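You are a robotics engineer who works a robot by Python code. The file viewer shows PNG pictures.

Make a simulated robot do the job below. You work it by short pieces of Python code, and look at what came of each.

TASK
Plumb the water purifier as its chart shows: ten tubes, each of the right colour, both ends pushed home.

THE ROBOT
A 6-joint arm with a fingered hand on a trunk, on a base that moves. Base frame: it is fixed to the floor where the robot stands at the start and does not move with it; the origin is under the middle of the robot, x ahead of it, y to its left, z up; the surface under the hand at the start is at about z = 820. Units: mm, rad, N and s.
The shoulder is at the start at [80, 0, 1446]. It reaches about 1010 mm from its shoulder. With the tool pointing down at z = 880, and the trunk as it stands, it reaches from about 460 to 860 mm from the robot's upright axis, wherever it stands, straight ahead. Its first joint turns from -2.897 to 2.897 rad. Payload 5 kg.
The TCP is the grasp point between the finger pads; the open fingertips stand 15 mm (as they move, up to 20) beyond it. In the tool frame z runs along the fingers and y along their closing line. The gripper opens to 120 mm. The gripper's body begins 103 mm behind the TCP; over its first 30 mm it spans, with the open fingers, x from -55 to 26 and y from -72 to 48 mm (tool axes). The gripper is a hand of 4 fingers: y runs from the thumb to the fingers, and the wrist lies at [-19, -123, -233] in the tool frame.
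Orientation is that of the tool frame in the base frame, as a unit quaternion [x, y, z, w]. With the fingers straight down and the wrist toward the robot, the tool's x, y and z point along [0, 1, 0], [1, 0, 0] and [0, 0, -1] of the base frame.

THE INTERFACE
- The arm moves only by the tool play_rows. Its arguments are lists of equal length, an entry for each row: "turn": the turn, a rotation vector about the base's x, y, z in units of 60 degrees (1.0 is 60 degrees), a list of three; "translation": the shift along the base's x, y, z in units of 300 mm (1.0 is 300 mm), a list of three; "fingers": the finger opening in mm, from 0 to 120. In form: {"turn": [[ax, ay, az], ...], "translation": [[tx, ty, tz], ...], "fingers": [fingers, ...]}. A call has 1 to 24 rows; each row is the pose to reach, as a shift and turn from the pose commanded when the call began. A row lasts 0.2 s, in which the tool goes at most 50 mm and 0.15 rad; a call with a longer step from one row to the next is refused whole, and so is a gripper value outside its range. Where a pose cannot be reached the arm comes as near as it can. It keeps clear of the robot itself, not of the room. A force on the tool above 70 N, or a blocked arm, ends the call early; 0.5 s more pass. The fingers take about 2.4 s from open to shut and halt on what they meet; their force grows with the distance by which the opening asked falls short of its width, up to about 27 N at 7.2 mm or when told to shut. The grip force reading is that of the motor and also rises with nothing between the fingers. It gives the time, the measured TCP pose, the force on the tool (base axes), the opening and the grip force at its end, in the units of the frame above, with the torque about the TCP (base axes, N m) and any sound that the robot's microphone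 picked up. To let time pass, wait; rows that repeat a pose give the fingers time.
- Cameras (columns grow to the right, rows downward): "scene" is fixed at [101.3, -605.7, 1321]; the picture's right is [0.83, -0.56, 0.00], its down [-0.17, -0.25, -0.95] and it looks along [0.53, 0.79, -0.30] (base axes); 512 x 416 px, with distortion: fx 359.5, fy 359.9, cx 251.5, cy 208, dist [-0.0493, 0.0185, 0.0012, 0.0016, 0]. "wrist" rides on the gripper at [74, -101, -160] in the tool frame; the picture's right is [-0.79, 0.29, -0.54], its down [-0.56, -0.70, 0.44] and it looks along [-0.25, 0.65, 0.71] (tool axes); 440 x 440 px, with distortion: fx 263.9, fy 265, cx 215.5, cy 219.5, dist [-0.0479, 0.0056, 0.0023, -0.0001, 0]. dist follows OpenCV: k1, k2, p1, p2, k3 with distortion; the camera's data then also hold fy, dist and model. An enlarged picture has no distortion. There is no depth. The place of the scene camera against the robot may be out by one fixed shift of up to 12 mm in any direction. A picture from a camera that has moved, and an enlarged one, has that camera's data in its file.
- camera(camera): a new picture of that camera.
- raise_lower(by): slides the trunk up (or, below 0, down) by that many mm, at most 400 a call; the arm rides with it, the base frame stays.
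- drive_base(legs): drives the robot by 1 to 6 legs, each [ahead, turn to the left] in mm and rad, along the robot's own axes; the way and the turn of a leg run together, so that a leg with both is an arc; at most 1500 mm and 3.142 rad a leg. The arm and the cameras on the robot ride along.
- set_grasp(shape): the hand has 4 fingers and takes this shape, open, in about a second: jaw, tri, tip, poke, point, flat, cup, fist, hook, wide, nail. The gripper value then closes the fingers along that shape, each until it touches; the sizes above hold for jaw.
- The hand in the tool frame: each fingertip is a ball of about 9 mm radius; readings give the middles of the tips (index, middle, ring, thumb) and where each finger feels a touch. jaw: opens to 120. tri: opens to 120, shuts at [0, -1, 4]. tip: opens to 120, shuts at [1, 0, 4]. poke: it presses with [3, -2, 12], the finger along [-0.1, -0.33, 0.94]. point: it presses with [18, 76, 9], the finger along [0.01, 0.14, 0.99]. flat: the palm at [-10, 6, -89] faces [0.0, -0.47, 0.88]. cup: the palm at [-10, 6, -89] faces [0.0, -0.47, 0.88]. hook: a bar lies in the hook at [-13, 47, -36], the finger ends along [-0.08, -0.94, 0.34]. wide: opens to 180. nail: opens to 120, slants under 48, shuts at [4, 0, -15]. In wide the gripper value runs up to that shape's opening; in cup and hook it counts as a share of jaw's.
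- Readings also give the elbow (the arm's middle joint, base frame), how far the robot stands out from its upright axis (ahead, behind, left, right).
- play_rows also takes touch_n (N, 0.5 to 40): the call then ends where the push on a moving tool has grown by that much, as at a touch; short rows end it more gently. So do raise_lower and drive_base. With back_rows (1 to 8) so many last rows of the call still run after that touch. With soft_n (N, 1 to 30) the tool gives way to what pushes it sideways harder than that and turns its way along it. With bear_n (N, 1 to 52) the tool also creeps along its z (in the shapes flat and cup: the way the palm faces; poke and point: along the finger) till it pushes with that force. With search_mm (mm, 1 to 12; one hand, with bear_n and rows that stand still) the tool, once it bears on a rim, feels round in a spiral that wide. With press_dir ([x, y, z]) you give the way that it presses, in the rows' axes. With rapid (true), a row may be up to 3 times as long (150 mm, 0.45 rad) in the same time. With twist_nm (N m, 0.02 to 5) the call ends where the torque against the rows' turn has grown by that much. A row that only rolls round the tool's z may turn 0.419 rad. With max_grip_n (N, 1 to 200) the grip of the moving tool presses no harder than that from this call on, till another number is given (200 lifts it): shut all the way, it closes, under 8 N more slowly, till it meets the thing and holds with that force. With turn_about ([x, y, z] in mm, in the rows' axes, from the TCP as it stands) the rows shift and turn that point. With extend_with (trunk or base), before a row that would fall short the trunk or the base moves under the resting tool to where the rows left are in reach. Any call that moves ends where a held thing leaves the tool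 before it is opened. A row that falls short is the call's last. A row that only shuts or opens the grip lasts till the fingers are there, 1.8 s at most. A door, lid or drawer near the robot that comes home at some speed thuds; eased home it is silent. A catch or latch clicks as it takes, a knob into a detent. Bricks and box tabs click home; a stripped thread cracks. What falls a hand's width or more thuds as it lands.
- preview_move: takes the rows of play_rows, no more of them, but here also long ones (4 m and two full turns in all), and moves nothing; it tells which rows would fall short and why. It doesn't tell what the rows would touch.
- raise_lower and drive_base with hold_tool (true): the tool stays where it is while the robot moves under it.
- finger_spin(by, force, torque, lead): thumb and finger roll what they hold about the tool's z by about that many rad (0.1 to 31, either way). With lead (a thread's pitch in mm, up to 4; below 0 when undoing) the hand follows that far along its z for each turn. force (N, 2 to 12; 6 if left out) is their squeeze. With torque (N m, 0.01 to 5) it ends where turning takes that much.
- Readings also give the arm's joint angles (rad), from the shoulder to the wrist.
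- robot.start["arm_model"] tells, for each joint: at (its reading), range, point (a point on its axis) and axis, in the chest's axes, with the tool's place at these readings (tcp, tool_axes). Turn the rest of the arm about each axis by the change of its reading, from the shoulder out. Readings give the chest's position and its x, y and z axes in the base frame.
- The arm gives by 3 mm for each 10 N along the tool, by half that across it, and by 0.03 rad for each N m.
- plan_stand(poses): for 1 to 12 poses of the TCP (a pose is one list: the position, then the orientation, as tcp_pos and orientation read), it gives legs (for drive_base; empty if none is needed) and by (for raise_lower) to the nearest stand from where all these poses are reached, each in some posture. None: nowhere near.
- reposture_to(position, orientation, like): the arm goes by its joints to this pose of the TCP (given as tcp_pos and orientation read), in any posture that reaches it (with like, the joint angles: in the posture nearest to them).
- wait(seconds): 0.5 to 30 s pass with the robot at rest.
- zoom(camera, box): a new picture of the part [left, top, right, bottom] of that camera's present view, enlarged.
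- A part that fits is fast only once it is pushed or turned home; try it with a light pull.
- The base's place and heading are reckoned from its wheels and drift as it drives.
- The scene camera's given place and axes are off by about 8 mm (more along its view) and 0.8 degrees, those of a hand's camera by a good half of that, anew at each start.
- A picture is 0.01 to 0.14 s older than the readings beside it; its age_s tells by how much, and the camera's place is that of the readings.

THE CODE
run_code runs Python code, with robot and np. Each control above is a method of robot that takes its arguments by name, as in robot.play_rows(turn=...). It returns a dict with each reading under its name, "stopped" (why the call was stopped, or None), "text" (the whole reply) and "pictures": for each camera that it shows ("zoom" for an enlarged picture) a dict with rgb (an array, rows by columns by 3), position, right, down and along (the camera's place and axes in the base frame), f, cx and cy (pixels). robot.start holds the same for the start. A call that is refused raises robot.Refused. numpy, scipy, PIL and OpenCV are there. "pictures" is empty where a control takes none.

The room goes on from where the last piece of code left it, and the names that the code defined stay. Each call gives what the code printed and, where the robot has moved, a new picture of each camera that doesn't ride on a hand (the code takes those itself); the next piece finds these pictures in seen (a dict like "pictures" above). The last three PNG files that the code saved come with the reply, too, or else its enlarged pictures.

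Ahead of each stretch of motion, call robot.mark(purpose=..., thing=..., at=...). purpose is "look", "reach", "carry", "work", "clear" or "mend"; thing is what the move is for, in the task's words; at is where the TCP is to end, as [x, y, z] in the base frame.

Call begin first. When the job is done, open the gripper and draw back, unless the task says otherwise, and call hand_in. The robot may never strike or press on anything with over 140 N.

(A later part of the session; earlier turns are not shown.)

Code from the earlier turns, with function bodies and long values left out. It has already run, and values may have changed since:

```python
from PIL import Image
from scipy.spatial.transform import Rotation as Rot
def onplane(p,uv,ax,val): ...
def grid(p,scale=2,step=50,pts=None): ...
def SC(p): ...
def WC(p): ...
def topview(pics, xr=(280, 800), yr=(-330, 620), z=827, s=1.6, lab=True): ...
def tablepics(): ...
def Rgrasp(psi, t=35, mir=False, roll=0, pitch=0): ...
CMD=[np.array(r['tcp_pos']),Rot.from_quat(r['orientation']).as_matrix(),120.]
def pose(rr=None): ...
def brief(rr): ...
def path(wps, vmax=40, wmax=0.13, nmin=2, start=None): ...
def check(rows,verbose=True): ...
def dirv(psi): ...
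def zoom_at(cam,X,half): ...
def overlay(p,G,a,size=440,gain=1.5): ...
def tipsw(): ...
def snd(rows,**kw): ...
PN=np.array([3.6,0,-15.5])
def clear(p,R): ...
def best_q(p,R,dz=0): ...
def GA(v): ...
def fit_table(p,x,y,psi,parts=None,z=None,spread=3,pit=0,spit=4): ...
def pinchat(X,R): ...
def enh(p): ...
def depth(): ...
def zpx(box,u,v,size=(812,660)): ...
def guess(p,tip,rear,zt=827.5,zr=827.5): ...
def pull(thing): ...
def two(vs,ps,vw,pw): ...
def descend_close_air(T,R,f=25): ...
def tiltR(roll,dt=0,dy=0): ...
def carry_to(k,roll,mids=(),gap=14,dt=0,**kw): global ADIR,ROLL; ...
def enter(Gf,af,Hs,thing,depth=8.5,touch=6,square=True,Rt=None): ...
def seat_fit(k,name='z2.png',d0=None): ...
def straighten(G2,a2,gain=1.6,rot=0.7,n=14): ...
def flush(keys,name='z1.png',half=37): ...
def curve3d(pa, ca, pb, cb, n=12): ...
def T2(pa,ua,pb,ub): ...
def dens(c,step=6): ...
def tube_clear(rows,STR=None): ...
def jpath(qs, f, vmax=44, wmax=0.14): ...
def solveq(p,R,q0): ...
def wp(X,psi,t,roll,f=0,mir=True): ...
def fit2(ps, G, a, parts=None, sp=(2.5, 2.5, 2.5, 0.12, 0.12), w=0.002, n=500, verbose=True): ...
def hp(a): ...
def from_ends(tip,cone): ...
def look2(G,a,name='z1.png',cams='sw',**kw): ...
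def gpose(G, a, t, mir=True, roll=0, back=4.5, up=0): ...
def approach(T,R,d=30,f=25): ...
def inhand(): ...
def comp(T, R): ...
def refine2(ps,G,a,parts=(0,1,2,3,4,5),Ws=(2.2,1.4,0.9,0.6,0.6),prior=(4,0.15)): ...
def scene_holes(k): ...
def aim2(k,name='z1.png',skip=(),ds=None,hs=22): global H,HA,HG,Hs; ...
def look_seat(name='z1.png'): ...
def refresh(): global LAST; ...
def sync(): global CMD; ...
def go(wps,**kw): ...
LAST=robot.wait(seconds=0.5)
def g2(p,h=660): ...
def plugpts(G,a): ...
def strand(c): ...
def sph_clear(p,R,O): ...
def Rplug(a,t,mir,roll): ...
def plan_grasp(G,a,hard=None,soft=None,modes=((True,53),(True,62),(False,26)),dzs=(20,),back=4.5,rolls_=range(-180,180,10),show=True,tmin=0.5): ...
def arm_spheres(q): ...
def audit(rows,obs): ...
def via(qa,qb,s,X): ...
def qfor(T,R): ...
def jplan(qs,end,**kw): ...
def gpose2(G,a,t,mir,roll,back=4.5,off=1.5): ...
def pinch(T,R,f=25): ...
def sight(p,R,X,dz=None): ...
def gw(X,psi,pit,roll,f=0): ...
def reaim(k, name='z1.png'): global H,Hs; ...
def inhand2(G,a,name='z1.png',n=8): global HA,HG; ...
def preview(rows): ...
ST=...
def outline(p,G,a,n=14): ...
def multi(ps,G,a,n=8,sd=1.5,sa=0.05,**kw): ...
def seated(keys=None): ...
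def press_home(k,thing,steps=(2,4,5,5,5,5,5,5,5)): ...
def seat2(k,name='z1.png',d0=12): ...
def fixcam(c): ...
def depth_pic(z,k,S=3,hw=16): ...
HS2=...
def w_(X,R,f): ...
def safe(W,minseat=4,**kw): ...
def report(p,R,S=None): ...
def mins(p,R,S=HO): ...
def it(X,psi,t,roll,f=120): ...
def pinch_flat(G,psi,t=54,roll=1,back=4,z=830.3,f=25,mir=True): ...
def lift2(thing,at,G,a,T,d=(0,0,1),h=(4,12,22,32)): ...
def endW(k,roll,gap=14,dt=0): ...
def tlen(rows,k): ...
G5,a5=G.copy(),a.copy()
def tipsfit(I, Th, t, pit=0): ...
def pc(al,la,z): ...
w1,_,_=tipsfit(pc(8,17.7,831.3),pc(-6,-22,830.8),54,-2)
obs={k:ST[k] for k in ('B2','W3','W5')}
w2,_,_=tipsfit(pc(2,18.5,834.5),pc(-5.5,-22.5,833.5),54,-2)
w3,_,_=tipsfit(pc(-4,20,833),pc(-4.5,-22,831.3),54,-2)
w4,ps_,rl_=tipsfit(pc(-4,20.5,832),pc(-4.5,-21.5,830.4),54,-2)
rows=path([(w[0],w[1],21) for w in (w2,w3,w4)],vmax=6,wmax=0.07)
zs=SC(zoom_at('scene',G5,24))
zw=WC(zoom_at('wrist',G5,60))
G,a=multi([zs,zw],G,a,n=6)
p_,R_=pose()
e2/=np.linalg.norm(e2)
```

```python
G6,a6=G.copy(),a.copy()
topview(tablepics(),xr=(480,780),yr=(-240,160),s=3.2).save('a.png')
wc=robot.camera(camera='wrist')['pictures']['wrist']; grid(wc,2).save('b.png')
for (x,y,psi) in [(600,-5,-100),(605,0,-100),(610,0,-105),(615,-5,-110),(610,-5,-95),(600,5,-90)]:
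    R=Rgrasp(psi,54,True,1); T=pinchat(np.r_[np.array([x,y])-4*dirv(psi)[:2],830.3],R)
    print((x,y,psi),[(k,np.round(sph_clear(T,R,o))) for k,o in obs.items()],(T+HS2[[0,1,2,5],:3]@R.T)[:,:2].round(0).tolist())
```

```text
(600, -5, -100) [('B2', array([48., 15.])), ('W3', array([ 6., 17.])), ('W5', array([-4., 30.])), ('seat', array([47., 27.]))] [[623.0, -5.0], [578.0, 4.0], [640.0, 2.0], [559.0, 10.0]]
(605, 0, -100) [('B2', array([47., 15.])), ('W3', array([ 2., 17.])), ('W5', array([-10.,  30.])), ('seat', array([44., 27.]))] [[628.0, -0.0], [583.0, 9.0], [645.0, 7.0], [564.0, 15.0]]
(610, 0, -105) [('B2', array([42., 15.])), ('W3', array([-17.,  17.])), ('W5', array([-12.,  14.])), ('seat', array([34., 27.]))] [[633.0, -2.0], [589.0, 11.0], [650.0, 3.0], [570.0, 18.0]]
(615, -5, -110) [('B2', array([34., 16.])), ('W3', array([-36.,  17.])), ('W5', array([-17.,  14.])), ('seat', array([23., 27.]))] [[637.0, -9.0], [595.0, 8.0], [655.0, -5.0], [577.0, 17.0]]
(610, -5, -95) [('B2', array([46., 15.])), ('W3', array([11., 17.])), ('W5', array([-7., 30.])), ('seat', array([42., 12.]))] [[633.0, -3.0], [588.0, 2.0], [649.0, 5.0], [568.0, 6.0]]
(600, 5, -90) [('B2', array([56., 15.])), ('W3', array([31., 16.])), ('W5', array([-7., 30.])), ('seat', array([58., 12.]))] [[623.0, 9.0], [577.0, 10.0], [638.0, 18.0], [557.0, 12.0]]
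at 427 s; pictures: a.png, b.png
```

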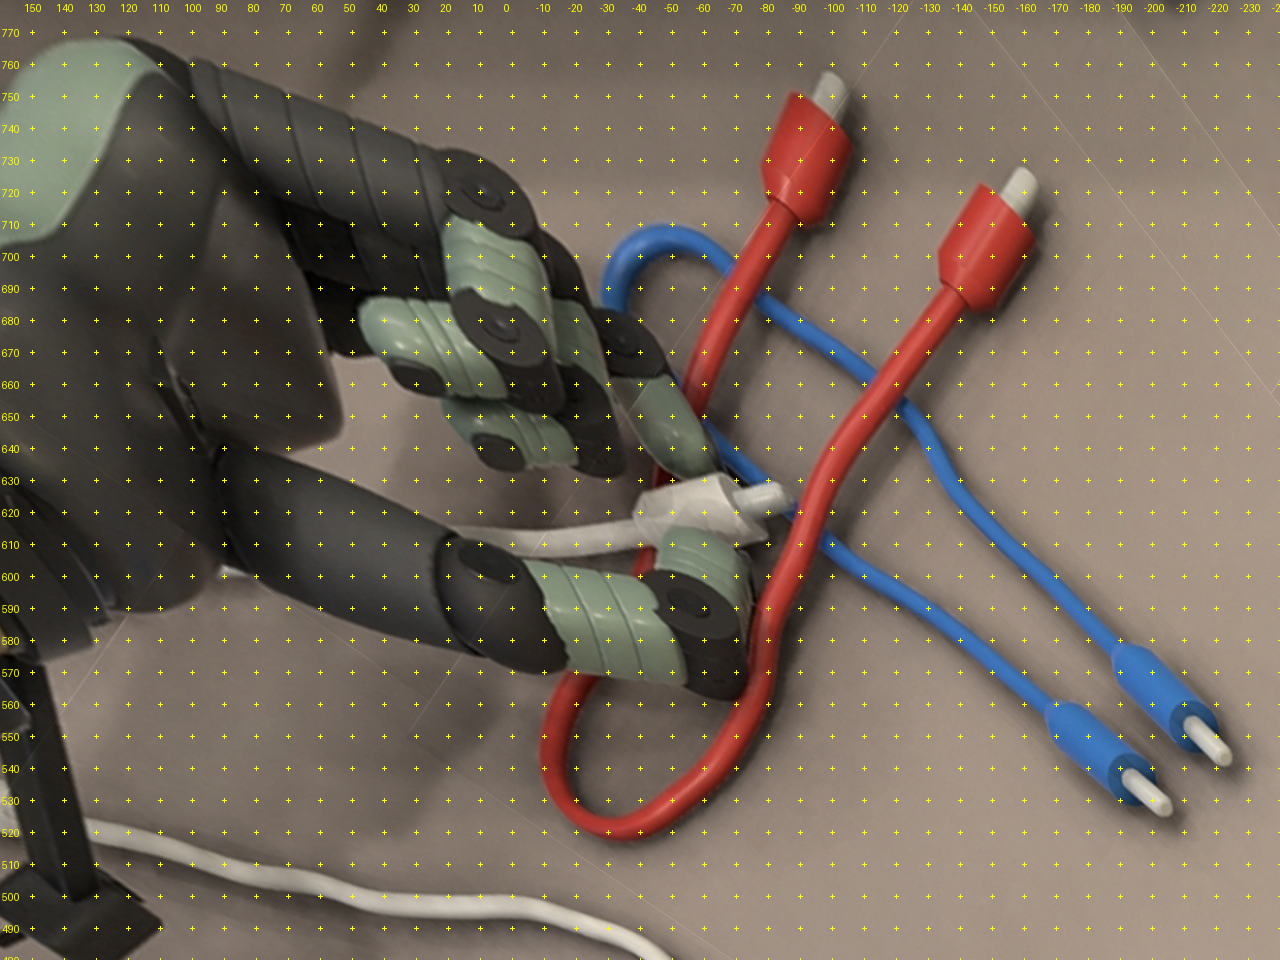

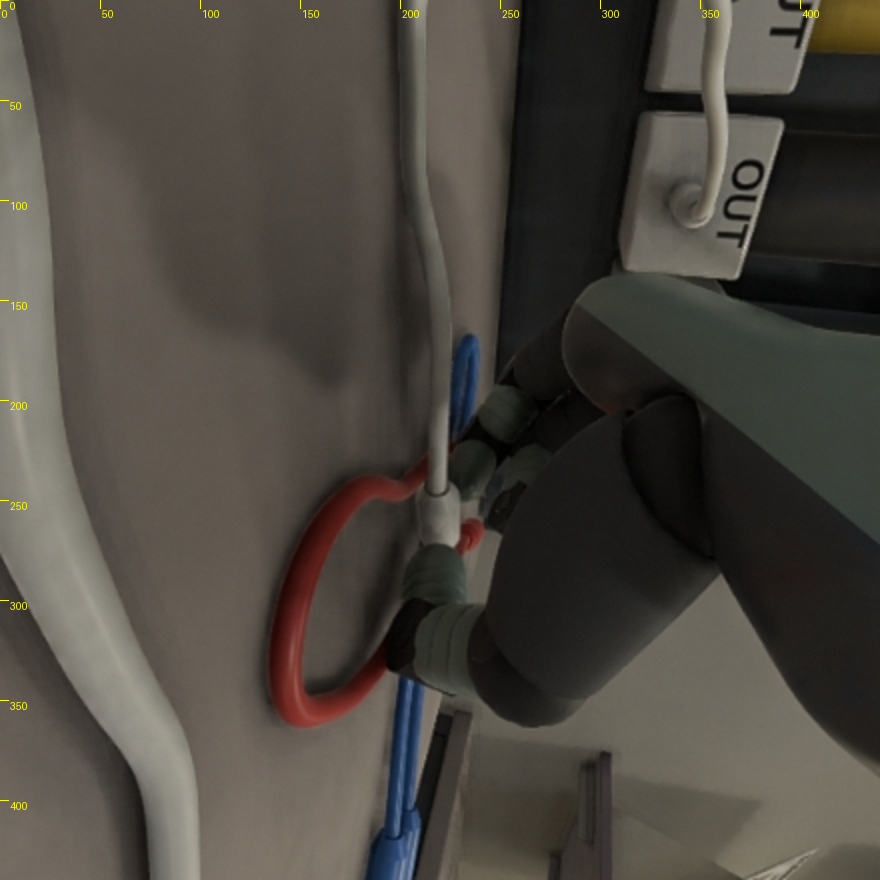

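```python
robot.mark(purpose='mend',thing='white tube from PUMP OUT: move its plug off the red strand',at=[615,-22,825])
p_,R_=pose(); F=np.array(LAST['wrist_force'])
Tc=CMD[0]+F*0.3+2*e2*-1*0.5
rr=snd([(Tc,CMD[1],0)]*2,max_grip_n=5); refresh(); p_,R_=pose(); print(tipsw())
if rr['finger_gap']<5: raise RuntimeError('missed')
Gn=np.array([615,-6,827.7]); Q=Rot.from_euler('z',-14,degrees=True).as_matrix(); Rn=Q@Rot.from_rotvec(np.radians(-1.5)*e2).as_matrix()@R_
hg=R_.T@(G6-p_); Tn=Gn-Rn@hg; print(Tn,hp(Rn@R_.T@a6),clear(Tn,Rn))
sync(); p0=CMD[0].copy()
W=[(p0+[0,4,10],R_,0),(Tn+[0,-8,9],Rn,0),(Tn,Rn,0)]
rr=go(W,vmax=14,wmax=0.08); print(tipsw())
zs=SC(zoom_at('scene',Gn,24)); zw=WC(zoom_at('wrist',Gn,60)); G,a=fit2([zs,zw],Gn,Rn@R_.T@a6,sp=(3,2,2,0.1,0.1)); G,a=multi([zs,zw],G,a,n=4)
```

```text
t 427.8 {'stopped': None, 'tcp_pos': [616.4, -77.5, 827.1], 'wrist_force': [1.2, -0.1, 3.2], 'ft_torque': [0.09, -0.12, 0.01], 'finger_gap': 18.5, 'grasp_force': 0.0} tips [3.6, 19.2, -16.2] [2.4, -16.2, -16.3]
   joints allow a turn about the tool's z of: [1.396, -2.443]
[[631.24 -57.25 835.84]
 [597.09 -66.67 835.38]]
[610.94 -23.7  827.41] (-87.75307235235167, 0.15789240520063164) (np.float64(3.0499063083683495), np.float64(78.34635270341201), np.float64(480.54176729856727))
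rows 7 ik True joint margin 0.88 max dq 0.11 q [-0.36  0.15  1.25 -1.13 -1.13  0.42] clear table/board/wall [  3.  76. 481.]
t 429.7 {'stopped': None, 'tcp_pos': [609.8, -24.6, 825.3], 'wrist_force': [-0.7, 0.7, 1.2], 'ft_torque': [0.02, 0.02, -0.03], 'finger_gap': 0.1, 'grasp_force': 0.0} tips [4.8, 11.5, -12.4] [1.5, -6.0, -14.9]
   joints allow a turn about the tool's z of: [0.873, -2.094]
settled by [0.38 2.14 0.1 ]
[[621.42  -9.55 829.38]
 [603.78  -9.68 832.87]]
plug G [613.33  -5.3  824.64] heading -88.5 pitch -9.4 scores [0.6, 0.55]
    [50, 21] [616.18  -7.46 824.  ] [-101.4   -3. ] tip z 822.4
    [35, 19] [613.99  -3.72 824.73] [-98.4  -4.4] tip z 822.4
    [40, 11] [614.25  -5.02 823.83] [-94.   -6.2] tip z 820.6
at 430 s; pictures: scene, z1.png
```

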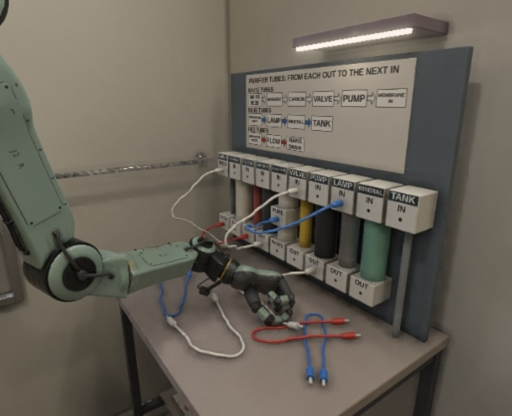

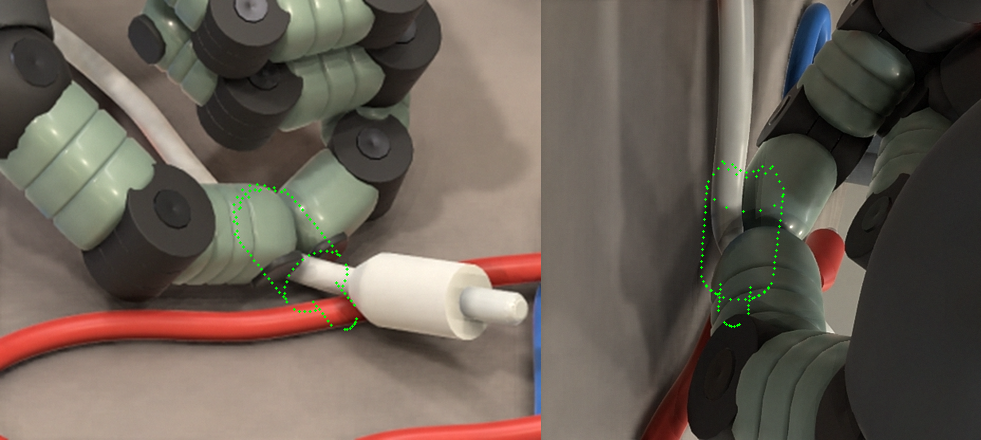

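```python
Gq=np.array([620,-45,835.])
zs=SC(zoom_at('scene',Gq,24)); zw=WC(zoom_at('wrist',Gq,60)); grid(zs,2).save('a.png')
wc=robot.camera(camera='wrist')['pictures']['wrist']; grid(wc,2).save('b.png')
topview(tablepics(),xr=(520,760),yr=(-170,80),s=4).save('c.png'); print(LAST['text'])
```

```text
time: 429.7
tcp_pos: [609.8, -24.6, 825.3]
orientation: [0.635, 0.629, -0.303, 0.331]
wrist_force: [-0.7, 0.7, 1.2]
ft_torque: [0.02, 0.02, -0.03]
finger_gap: 0.1
grasp_force: 0.0
shape: nail
fingertips: [[4.8, 11.5, -12.4], [-12.0, -3.4, -55.9], [-33.1, -9.1, -65.3], [1.5, -6.0, -14.9]]
joint angles: [-0.36, 0.147, 0.0, 1.255, -1.129, -1.122, 0.417]
elbow: [173.9, 35.5, 1071.7]
joints allow a turn about the tool's z of: [0.873, -2.094]
trunk travel left (down, up): [-747.0, 93.0]
robot x, y, heading: [-0.5, 0.0, -0.003]
stands out: [673.0, 296.0, 338.0, 338.0]
chest position: [-0.7, 0.4, 1467.6]
chest axes: [[1.0, 0.0, 0.0], [0.0, 1.0, -0.0002], [0.0, 0.0002, 1.0]]
at 430 s; pictures: a.png, b.png, c.png
```

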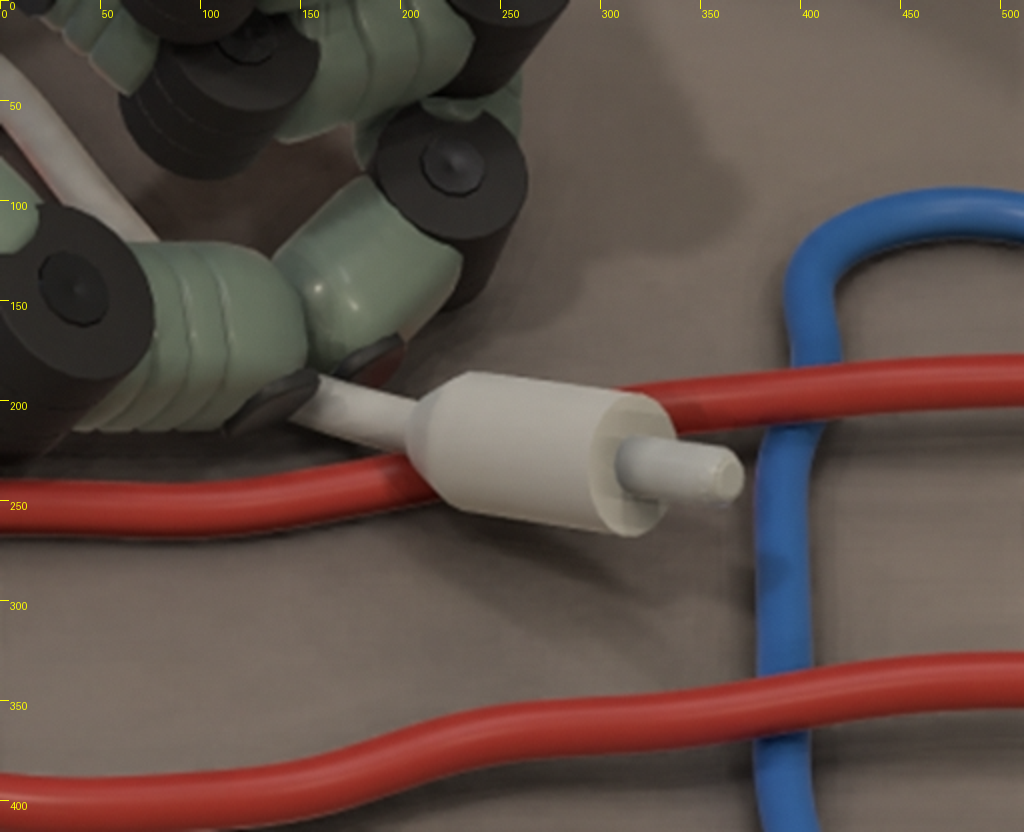

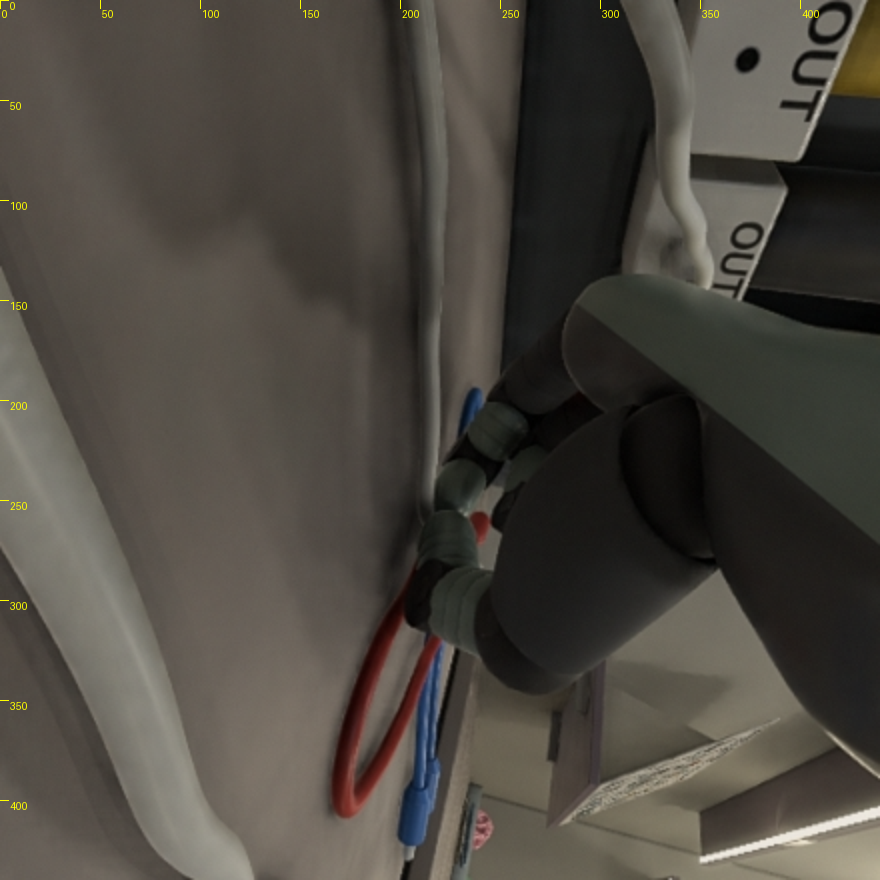

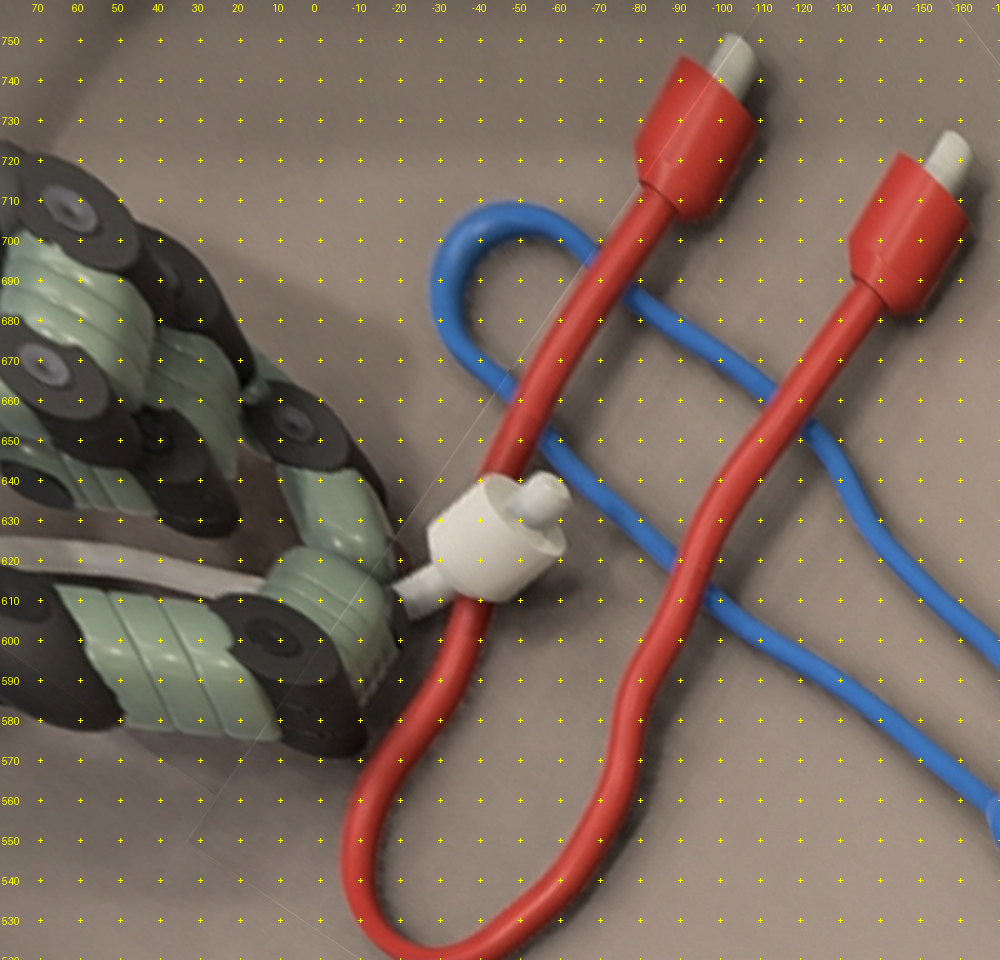

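```python
sync(); p0,R0_=CMD[0].copy(),CMD[1].copy(); Xp=p0+R0_@PN
Q=Rot.from_euler('z',6,degrees=True).as_matrix(); R1=Q@R0_; T1=pinchat(Xp+[-4,42,0],R1)
rows=safe([(T1,R1,0)],vmax=9,wmax=0.05); audit(rows,obs)
robot.mark(purpose='mend',thing='white tube from PUMP OUT: slide its plug off the red strand',at=T1.tolist())
rr=snd(rows,bear_n=3,press_dir=[0,0,-1]); refresh(); print(tipsw())
Gq=np.array([612,-10,830.]); zs=SC(zoom_at('scene',Gq,26)); grid(zs,2).save('a.png')
```

```text
rows 7 ik True joint margin 0.88 max dq 0.02 q [-0.44  0.13  1.28 -1.12 -1.1   0.4 ] clear table/board/wall [  1.  81. 453.]
seated plugs 48.7 board 80.5
audit (mm,row,part) {'B2': (47, 0, 15), 'W3': (32, 0, 17), 'W5': (-16, 4, 30), 'seat': (49, 0, 12)} forearm low 933
t 432.0 {'stopped': None, 'tcp_pos': [606.4, 16.5, 825.8], 'wrist_force': [0.5, -2.2, 3.4], 'ft_torque': [0.03, 0.02, -0.02], 'finger_gap': 0.1, 'grasp_force': 5.0} tips [4.8, 11.5, -12.4] [1.5, -6.0, -14.9]
   joints allow a turn about the tool's z of: [0.873, -2.094]
[[617.42  31.55 829.16]
 [599.91  29.69 832.8 ]]
at 432 s; pictures: scene, a.png
```

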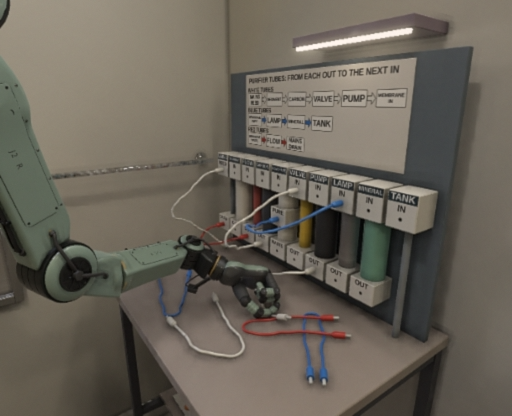

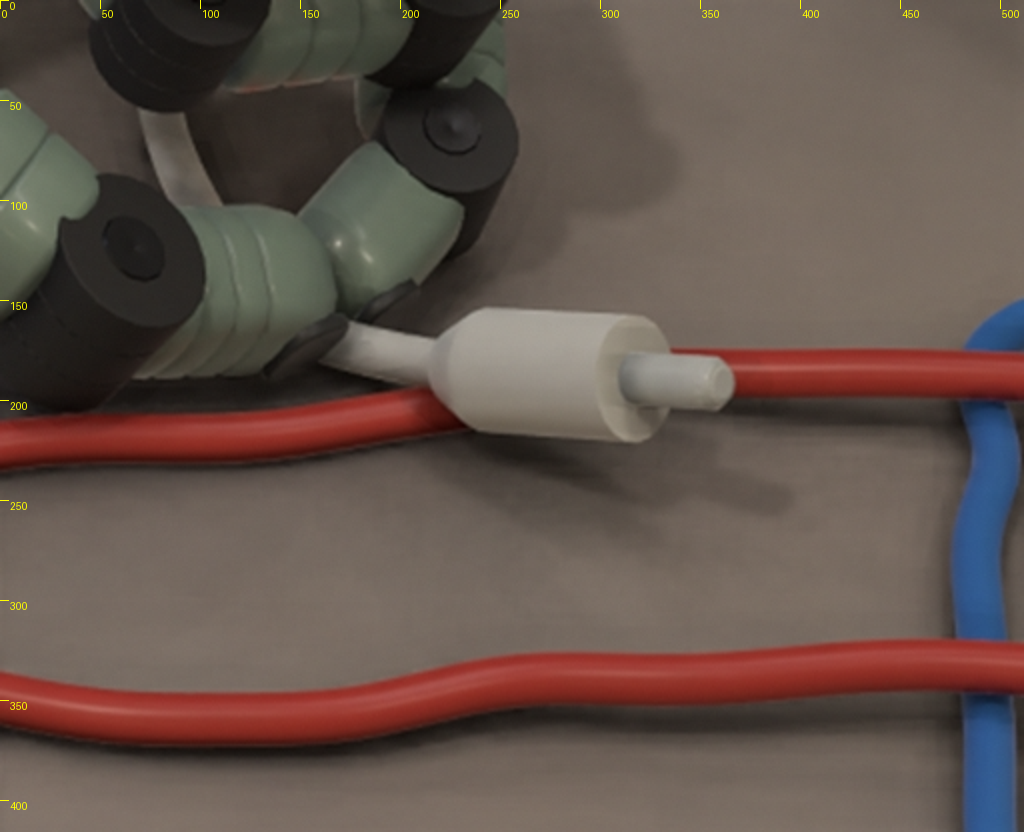

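```python
sync(); p0,R0_=CMD[0].copy(),CMD[1].copy()
rr=snd([(p0+[0,-1,z],R0_,0) for z in (3,7,10)]); refresh(); print(tipsw())
zs=SC(zoom_at('scene',Gq,26)); grid(zs,2).save('a.png')
wc=robot.camera(camera='wrist')['pictures']['wrist']; grid(wc,2).save('b.png')
```

```text
t 433.0 {'stopped': None, 'tcp_pos': [607.0, 15.5, 834.8], 'wrist_force': [0.1, -0.7, -0.3], 'ft_torque': [0.03, -0.01, 0.0], 'finger_gap': 0.1, 'grasp_force': 5.1} tips [4.8, 11.5, -12.4] [1.5, -6.0, -14.9]
   joints allow a turn about the tool's z of: [0.873, -2.094]
[[616.97  30.45 838.77]
 [599.46  28.56 842.42]]
at 433 s; pictures: scene, a.png, b.png
```

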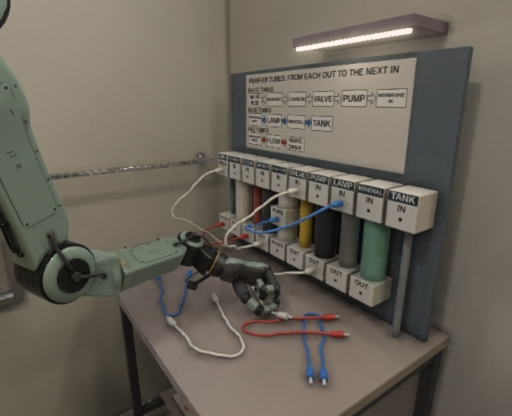

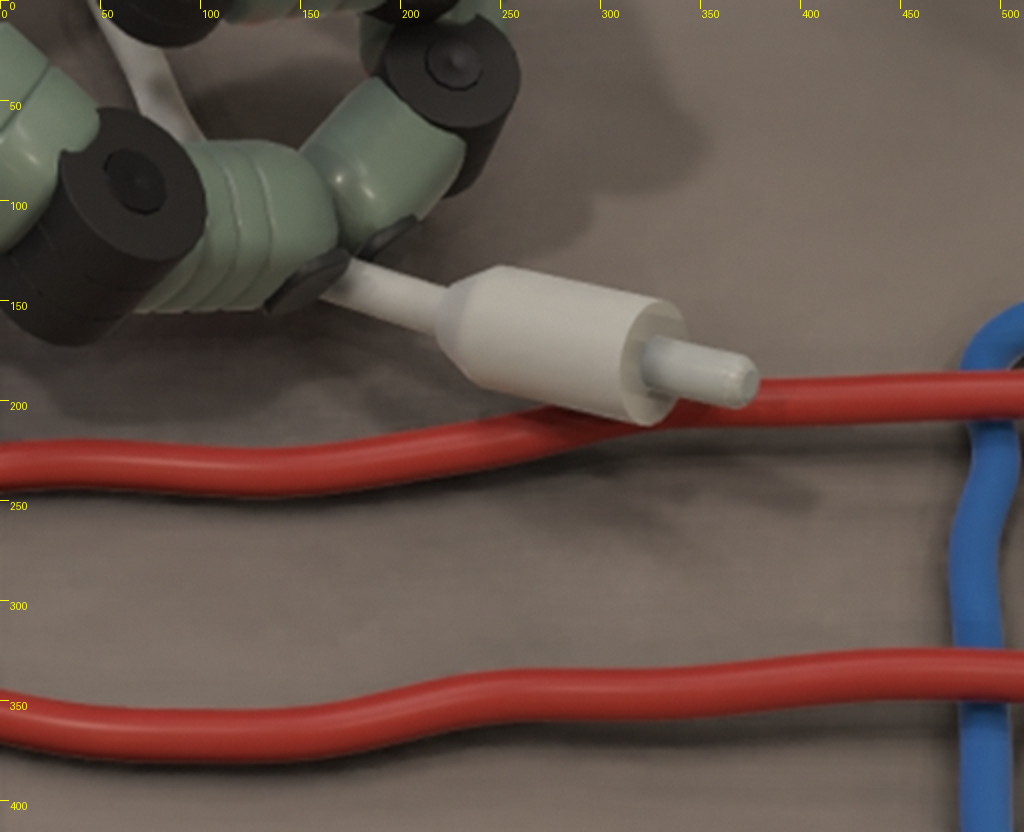

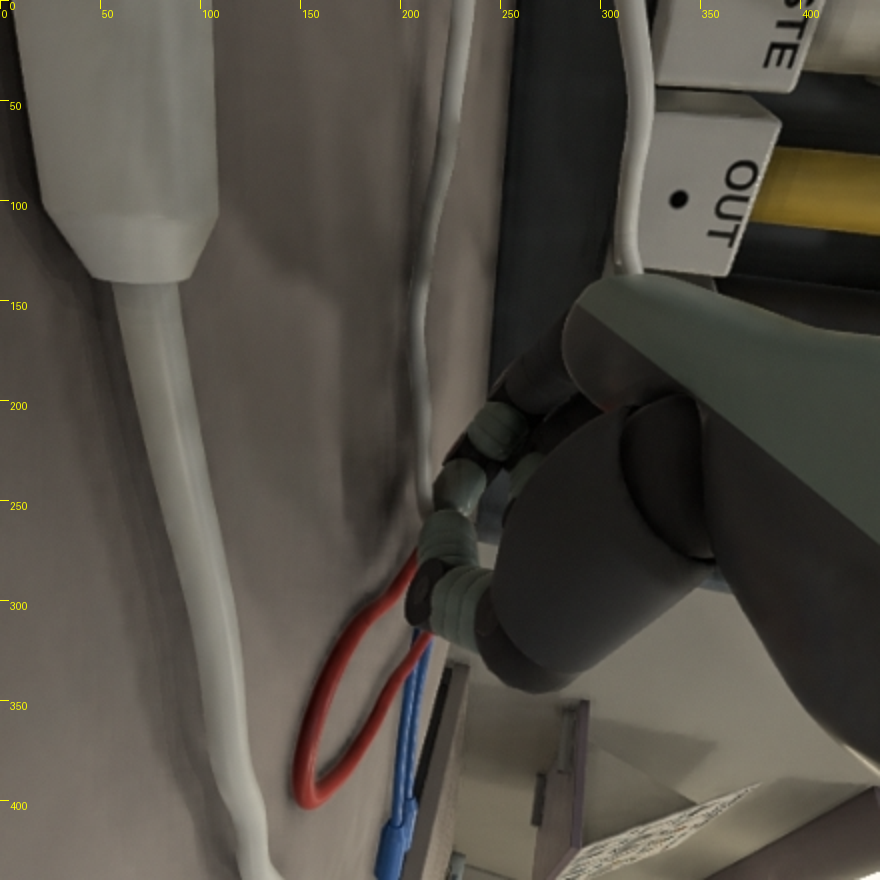

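```python
topview(tablepics(),xr=(480,780),yr=(-240,200),s=3).save('a.png')
ST['W5']=strand(np.array([(722,28,909),(667,65,901),(614,104,881)]))
obs={k:ST[k] for k in ('B2','W3')}; obs['seat']=seated(); obs['W4']=plugpts(np.array([533,172,827.5]),dirv(72))
for (x,y,psi) in [(615,25,-80),(610,30,-70),(620,25,-70),(630,20,-65),(600,40,-60),(640,15,-60)]:
    R=Rgrasp(psi,54,True,1)
    for b in (40,4):
        T=pinchat(np.r_[np.array([x,y])-b*dirv(psi)[:2],830.3],R)
        print((x,y,psi),[(k,np.round(sph_clear(T,R,o))) for k,o in obs.items()],(T+HS2[[0,1,2,5],:3]@R.T)[:,:2].round(0).tolist())
```

```text
(615, 25, -80) [('B2', array([66., 13.])), ('W3', array([27., 15.])), ('seat', array([70., 11.])), ('W4', array([40.,  7.]))] [[630.0, 68.0], [585.0, 61.0], [644.0, 80.0], [565.0, 60.0]]
(615, 25, -80) [('B2', array([60., 15.])), ('W3', array([37., 16.])), ('seat', array([55., 21.])), ('W4', array([52., 18.]))] [[637.0, 33.0], [591.0, 26.0], [650.0, 45.0], [571.0, 25.0]]
(610, 30, -70) [('B2', array([71., 28.])), ('W3', array([51., 15.])), ('seat', array([84., 11.])), ('W4', array([40., 14.]))] [[618.0, 75.0], [574.0, 61.0], [629.0, 89.0], [555.0, 56.0]]
(610, 30, -70) [('B2', array([63., 13.])), ('W3', array([59., 15.])), ('seat', array([62., 11.])), ('W4', array([61., 14.]))] [[630.0, 41.0], [587.0, 27.0], [641.0, 55.0], [567.0, 22.0]]
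(620, 25, -70) [('B2', array([68., 28.])), ('W3', array([45., 15.])), ('seat', array([74., 11.])), ('W4', array([45., 14.]))] [[628.0, 70.0], [584.0, 56.0], [639.0, 84.0], [565.0, 51.0]]
(620, 25, -70) [('B2', array([58., 15.])), ('W3', array([56., 16.])), ('seat', array([53., 11.])), ('W4', array([68., 14.]))] [[640.0, 36.0], [597.0, 22.0], [651.0, 50.0], [577.0, 17.0]]
(630, 20, -65) [('B2', array([65., 13.])), ('W3', array([52., 15.])), ('seat', array([67., 11.])), ('W4', array([50., 14.]))] [[634.0, 66.0], [592.0, 47.0], [644.0, 81.0], [573.0, 41.0]]
(630, 20, -65) [('B2', array([52., 15.])), ('W3', array([63., 16.])), ('seat', array([45., 11.])), ('W4', array([74., 18.]))] [[649.0, 33.0], [607.0, 15.0], [659.0, 48.0], [588.0, 8.0]]
(600, 40, -60) [('B2', array([79., 12.])), ('W3', array([60., 28.])), ('seat', array([105.,  11.])), ('W4', array([34., 30.]))] [[600.0, 86.0], [560.0, 64.0], [608.0, 102.0], [541.0, 56.0]]
(600, 40, -60) [('B2', array([67., 13.])), ('W3', array([77., 15.])), ('seat', array([77., 11.])), ('W4', array([56., 30.]))] [[618.0, 55.0], [578.0, 33.0], [626.0, 70.0], [559.0, 25.0]]
(640, 15, -60) [('B2', array([63., 13.])), ('W3', array([60., 15.])), ('seat', array([61., 11.])), ('W4', array([57., 14.]))] [[640.0, 61.0], [600.0, 39.0], [648.0, 77.0], [581.0, 31.0]]
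(640, 15, -60) [('B2', array([47., 15.])), ('W3', array([70., 16.])), ('seat', array([38., 11.])), ('W4', array([82., 18.]))] [[658.0, 30.0], [618.0, 8.0], [666.0, 45.0], [599.0, -0.0]]
at 433 s; pictures: a.png
```

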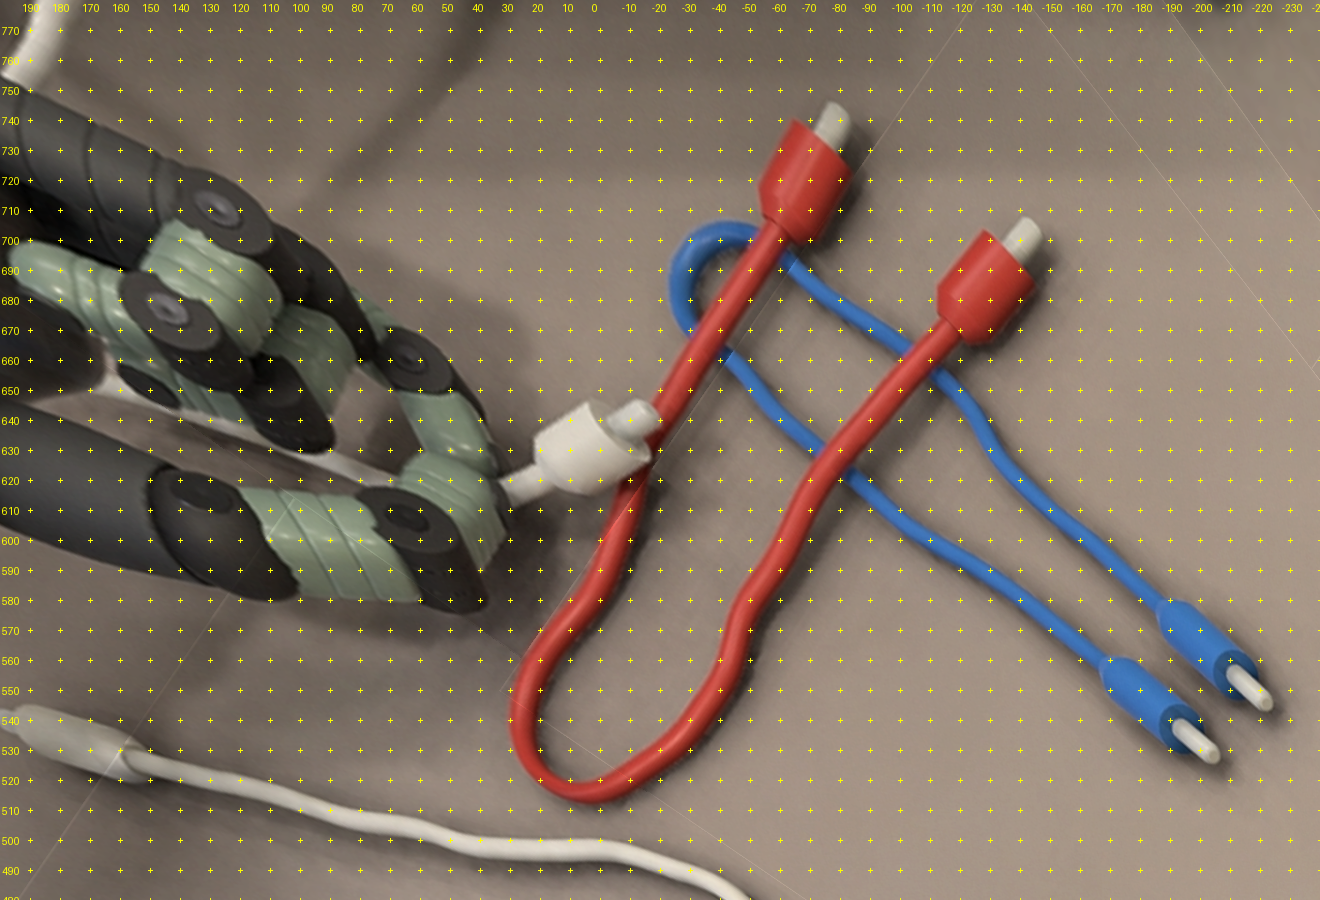

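```python
sync(); p0,R0_=CMD[0].copy(),CMD[1].copy(); T1=p0+[6,43,-8.5]
robot.mark(purpose='mend',thing='white tube from PUMP OUT: lay its plug on the free table',at=T1.tolist())
rr=go([(p0+[4,32,1],R0_,0),(T1,R0_,0)],vmax=14,quiet=True); brief(rr)
rr=snd([(CMD[0],CMD[1],26)]); refresh(); print(tipsw(),pose()[0]-CMD[0])
Gq=np.array([619,32,828.]); zs=SC(zoom_at('scene',Gq,26)); grid(zs,2).save('a.png')
zw=WC(zoom_at('wrist',Gq,60)); G,a=fit2([zs,zw],Gq,dirv(-82),sp=(5,4,1,0.12,0.04)); G,a=multi([zs,zw],G,a,n=4)
```

```text
t 434.9 {'stopped': None, 'tcp_pos': [613.7, 58.7, 827.0], 'wrist_force': [-0.2, -0.6, 1.0], 'ft_torque': [0.02, -0.04, -0.01], 'finger_gap': 0.1, 'grasp_force': 5.5} tips [4.8, 11.5, -12.4] [1.5, -6.0, -14.9]
   joints allow a turn about the tool's z of: [0.698, -1.92]
t 435.8 {'stopped': None, 'tcp_pos': [613.8, 58.7, 826.7], 'wrist_force': [0.5, -0.1, 0.0], 'ft_torque': [0.02, 0.01, 0.03], 'finger_gap': 26.0, 'grasp_force': 0.0} tips [3.7, 21.6, -15.1] [3.5, -23.0, -16.6]
   mean force: [-0.08, -0.17, -0.2] | joints allow a turn about the tool's z of: [0.698, -1.92]
[[633.7   75.9  832.82]
 [589.24  72.09 832.61]] [ 0.93 -0.15 -0.23]
plug G [615.18  44.42 828.39] heading -89.8 pitch 0.5 scores [0.33, 0.49]
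    [20, 26] [614.88  44.72 829.9 ] [-92.9   0.5] tip z 830.2
    [21, 23] [615.17  44.52 828.57] [-91.9   2.5] tip z 829.9
    [19, 24] [615.17  44.47 828.52] [-92.    2.3] tip z 829.7
at 436 s; pictures: scene, a.png, z1.png
```

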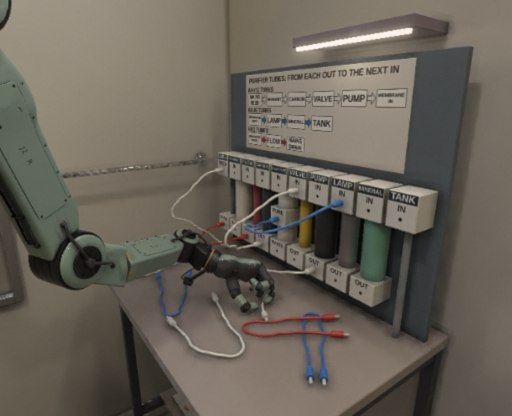

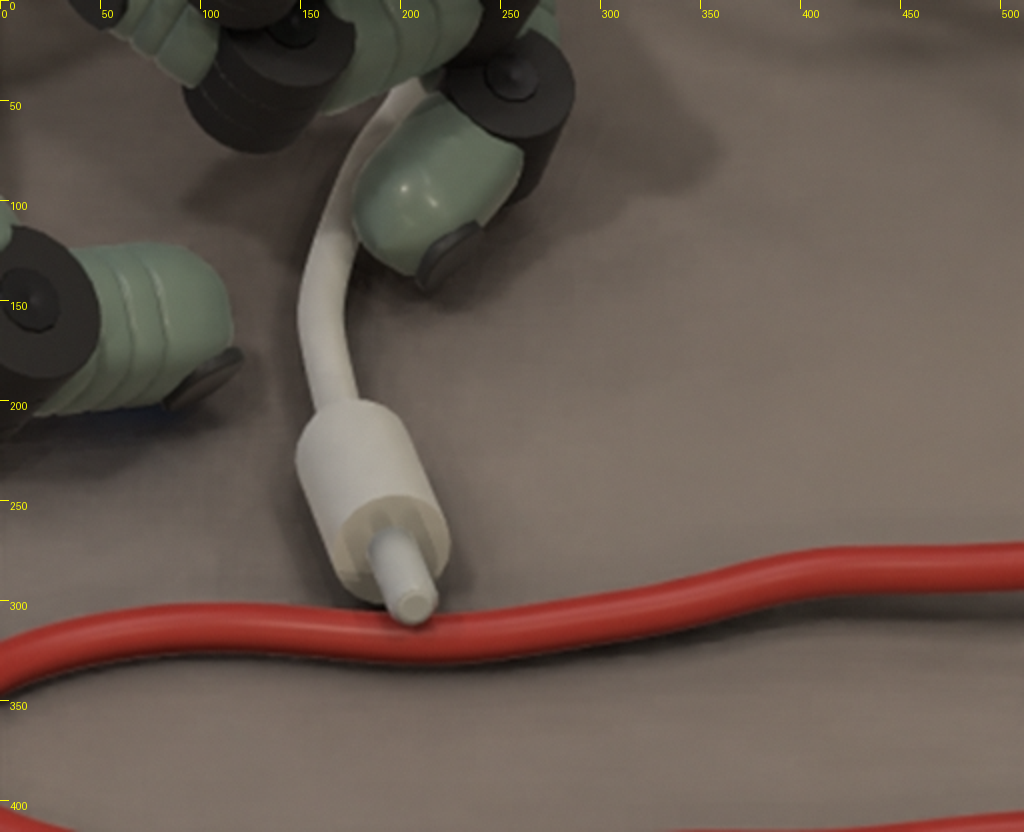

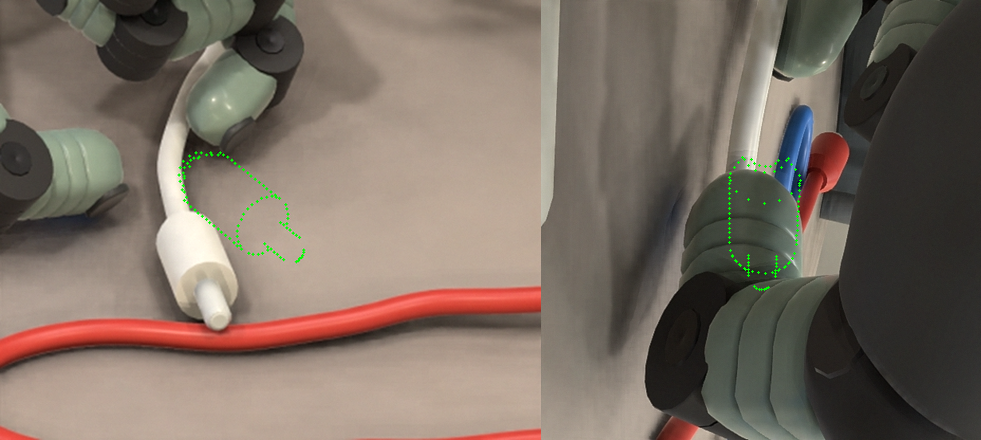

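```python
x,y,psi=guess(zs,(206,302),(168,205)); print(x,y,psi)
v,sc_=fit_table(zs,x,y,psi,spread=2,spit=3); print(v,sc_); G7,a7=GA(v); overlay(zs,G7,a7).save('z1.png')
rs=strand(np.array([onplane(zs,u,2,823) for u in [(0,333),(50,320),(110,313),(200,319),(300,310),(400,287),(510,284)]])); print(rs[::3,:2].round(0))
obs['red']=rs
for psi in (v[2],v[2]+6,v[2]+12):
  for t in (54,):
    R=Rgrasp(psi,t,True,1); T=pinchat(np.r_[(G7-4*a7)[:2],830.2],R)
    print(round(psi),t,[(k,np.round(sph_clear(T,R,o))) for k,o in obs.items()],best_q(T,R,20))
```

```text
596.0219365222061 34.037610078331255 -114.14517746515678
[ 595.22   32.44 -114.04   -0.4 ] 0.8626878061739052
[[538.  30.]
 [553.  27.]
 [567.  21.]
 [578.  11.]
 [590.   3.]
 [604.  -4.]
 [619.  -7.]
 [633. -11.]
 [646. -18.]]
-114 54 [('B2', array([51., 15.])), ('W3', array([-28.,  16.])), ('seat', array([52., 12.])), ('W4', array([42., 18.])), ('red', array([15.,  1.]))] ([-0.47, 0.45, 0.81, -1.08, -1.54, 0.76], 0.47)
-108 54 [('B2', array([57., 15.])), ('W3', array([-14.,  16.])), ('seat', array([56., 12.])), ('W4', array([35., 18.])), ('red', array([12.,  5.]))] ([-0.47, 0.37, 0.93, -1.1, -1.48, 0.68], 0.53)
-102 54 [('B2', array([60., 13.])), ('W3', array([ 0., 16.])), ('seat', array([61., 12.])), ('W4', array([35., 18.])), ('red', array([8., 5.]))] ([-0.48, 0.3, 1.04, -1.12, -1.41, 0.6], 0.6)
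at 436 s; pictures: z1.png
```

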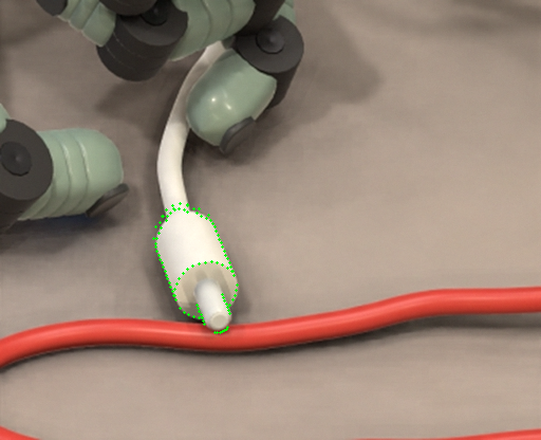

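```python
psi=-106; R=Rgrasp(psi,54,True,1); T=pinchat(np.r_[(G7-4*a7)[:2],830.2],R)
robot.mark(purpose='reach',thing='white tube from PUMP OUT: free plug',at=T.tolist())
Tc,Rc=comp(T,R)
W=[(Tc+[3,12,3],Rc,26),(Tc,Rc,26)]; rows=safe(W,vmax=14,wmax=0.1); rr=snd(rows); refresh(); print(tipsw())
zs=SC(zoom_at('scene',G7,22)); zw=WC(zoom_at('wrist',G7,60)); G,a=fit2([zs,zw],G7,a7,sp=(2,2,0.7,0.08,0.03)); G,a=multi([zs,zw],G,a,n=4)
def rel(G,a):
    e2=np.cross([0,0,1],a); e2/=np.linalg.norm(e2)
    print('tips along/side/up',[np.round([(X-G)@a,(X-G)@e2,(X-G)@np.cross(a,e2)],1).tolist() for X in tipsw()])
rel(G,a)
```

```text
rows 7 ik True joint margin 0.54 max dq 0.07 q [-0.48  0.35  0.96 -1.11 -1.45  0.65] clear table/board/wall [  1.  77. 392.]
seated plugs 58.9 board 77.3
t 437.8 {'stopped': None, 'tcp_pos': [592.5, 22.1, 824.8], 'wrist_force': [-0.7, 0.4, 1.8], 'ft_torque': [0.04, 0.01, 0.01], 'finger_gap': 26.2, 'grasp_force': 0.1} tips [3.1, 22.5, -15.1] [2.8, -22.6, -16.9]
   touch: [-, -, -, [9.3, -17.4, -7.4]] | joints allow a turn about the tool's z of: [0.349, -1.92]
[[618.94  29.79 830.31]
 [575.84  43.2  830.54]]
plug G [595.33  32.39 826.79] heading -114.8 pitch 2.3 scores [0.82, 0.65]
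    [144, 90] [595.31  31.97 826.74] [-115.3    3.4] tip z 828.5
    [143, 89] [595.32  31.97 826.72] [-115.3    3.5] tip z 828.5
    [143, 89] [595.32  31.97 826.72] [-115.3    3.4] tip z 828.5
tips along/side/up [[-7.9, 22.3, 4.1], [-1.6, -22.4, 3.9]]
at 438 s; pictures: scene, z1.png
```

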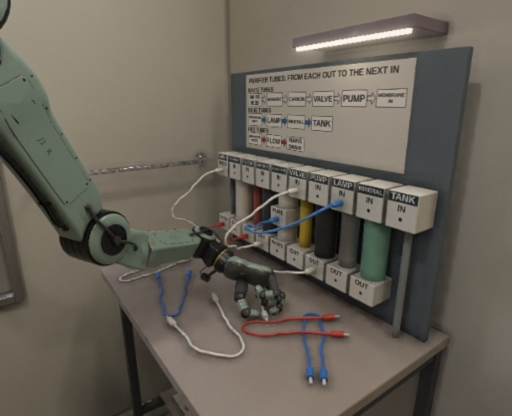

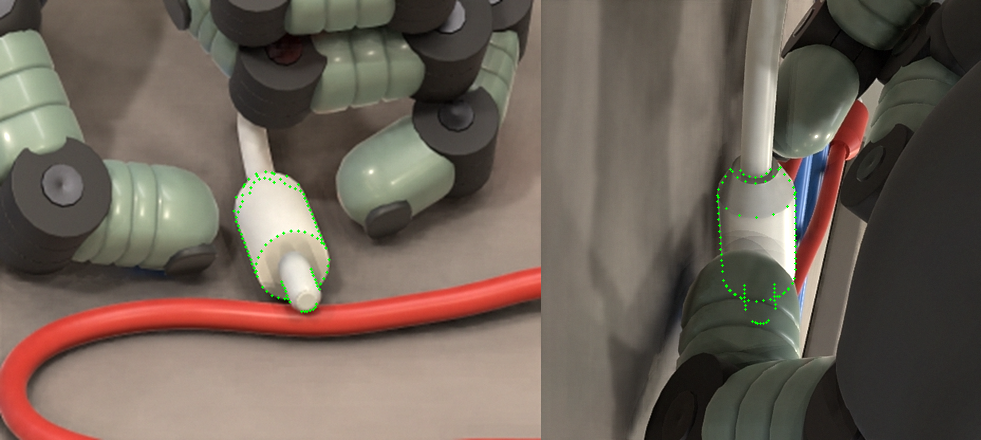

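```python
G7,a7=G.copy(),a.copy(); p_,R_=pose(); Xp=CMD[0]+CMD[1]@PN; R1=Rot.from_euler('z',-2.5,degrees=True).as_matrix()@CMD[1]; T1=pinchat(Xp+1.5*dirv(-112),R1)
rr=snd([(T1,R1,26),(T1,R1,0),(T1,R1,0)],max_grip_n=5)
rr=snd([(T1,R1,0)]*3,max_grip_n=200); refresh()
zs=SC(zoom_at('scene',G7,22)); zw=WC(zoom_at('wrist',G7,60)); G,a=multi([zs,zw],G7,dirv(-110),n=6); rel(G,a); p_,R_=pose(); print(R_.T@(G-p_),R_.T@a)
```

```text
t 439.8 {'stopped': None, 'tcp_pos': [591.6, 21.6, 825.0], 'wrist_force': [-0.1, 1.0, 2.3], 'ft_torque': [-0.01, 0.0, 0.0], 'finger_gap': 4.1, 'grasp_force': 4.9} tips [5.5, 10.4, -14.4] [2.9, -17.4, -15.4]
   mean force: [0.07, 0.64, 2.83] | touch: [[0.5, 4.2, -6.5], -, -, [-0.3, -9.3, -4.7]] | joints allow a turn about the tool's z of: [0.349, -1.92]
t 440.9 {'stopped': None, 'tcp_pos': [591.6, 21.8, 825.1], 'wrist_force': [0.8, 1.5, 4.3], 'ft_torque': [0.01, 0.0, -0.03], 'finger_gap': 0.0, 'grasp_force': 27.4} tips [6.2, 5.9, -15.5] [1.8, -11.6, -17.6]
   mean force: [0.31, 0.67, 3.13] | touch: [[-0.2, 2.5, -8.8], -, -, [0.2, -4.5, -8.2]] | joints allow a turn about the tool's z of: [0.349, -1.92]
    [37, 41] [597.52  34.42 826.68] [-99.2   2.7] tip z 828.1
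    [28, 29] [595.68  35.96 829.33] [-111.    -4.2] tip z 827.1
    [34, 16] [595.29  36.99 826.66] [-105.3    0.7] tip z 827.0
tips along/side/up [[-2.6, 4.6, 2.8], [-4.4, -12.9, 7.2]]
[  6.24   1.69 -11.21] [-0.61  0.16  0.77]
at 441 s; pictures: scene, z1.png
```

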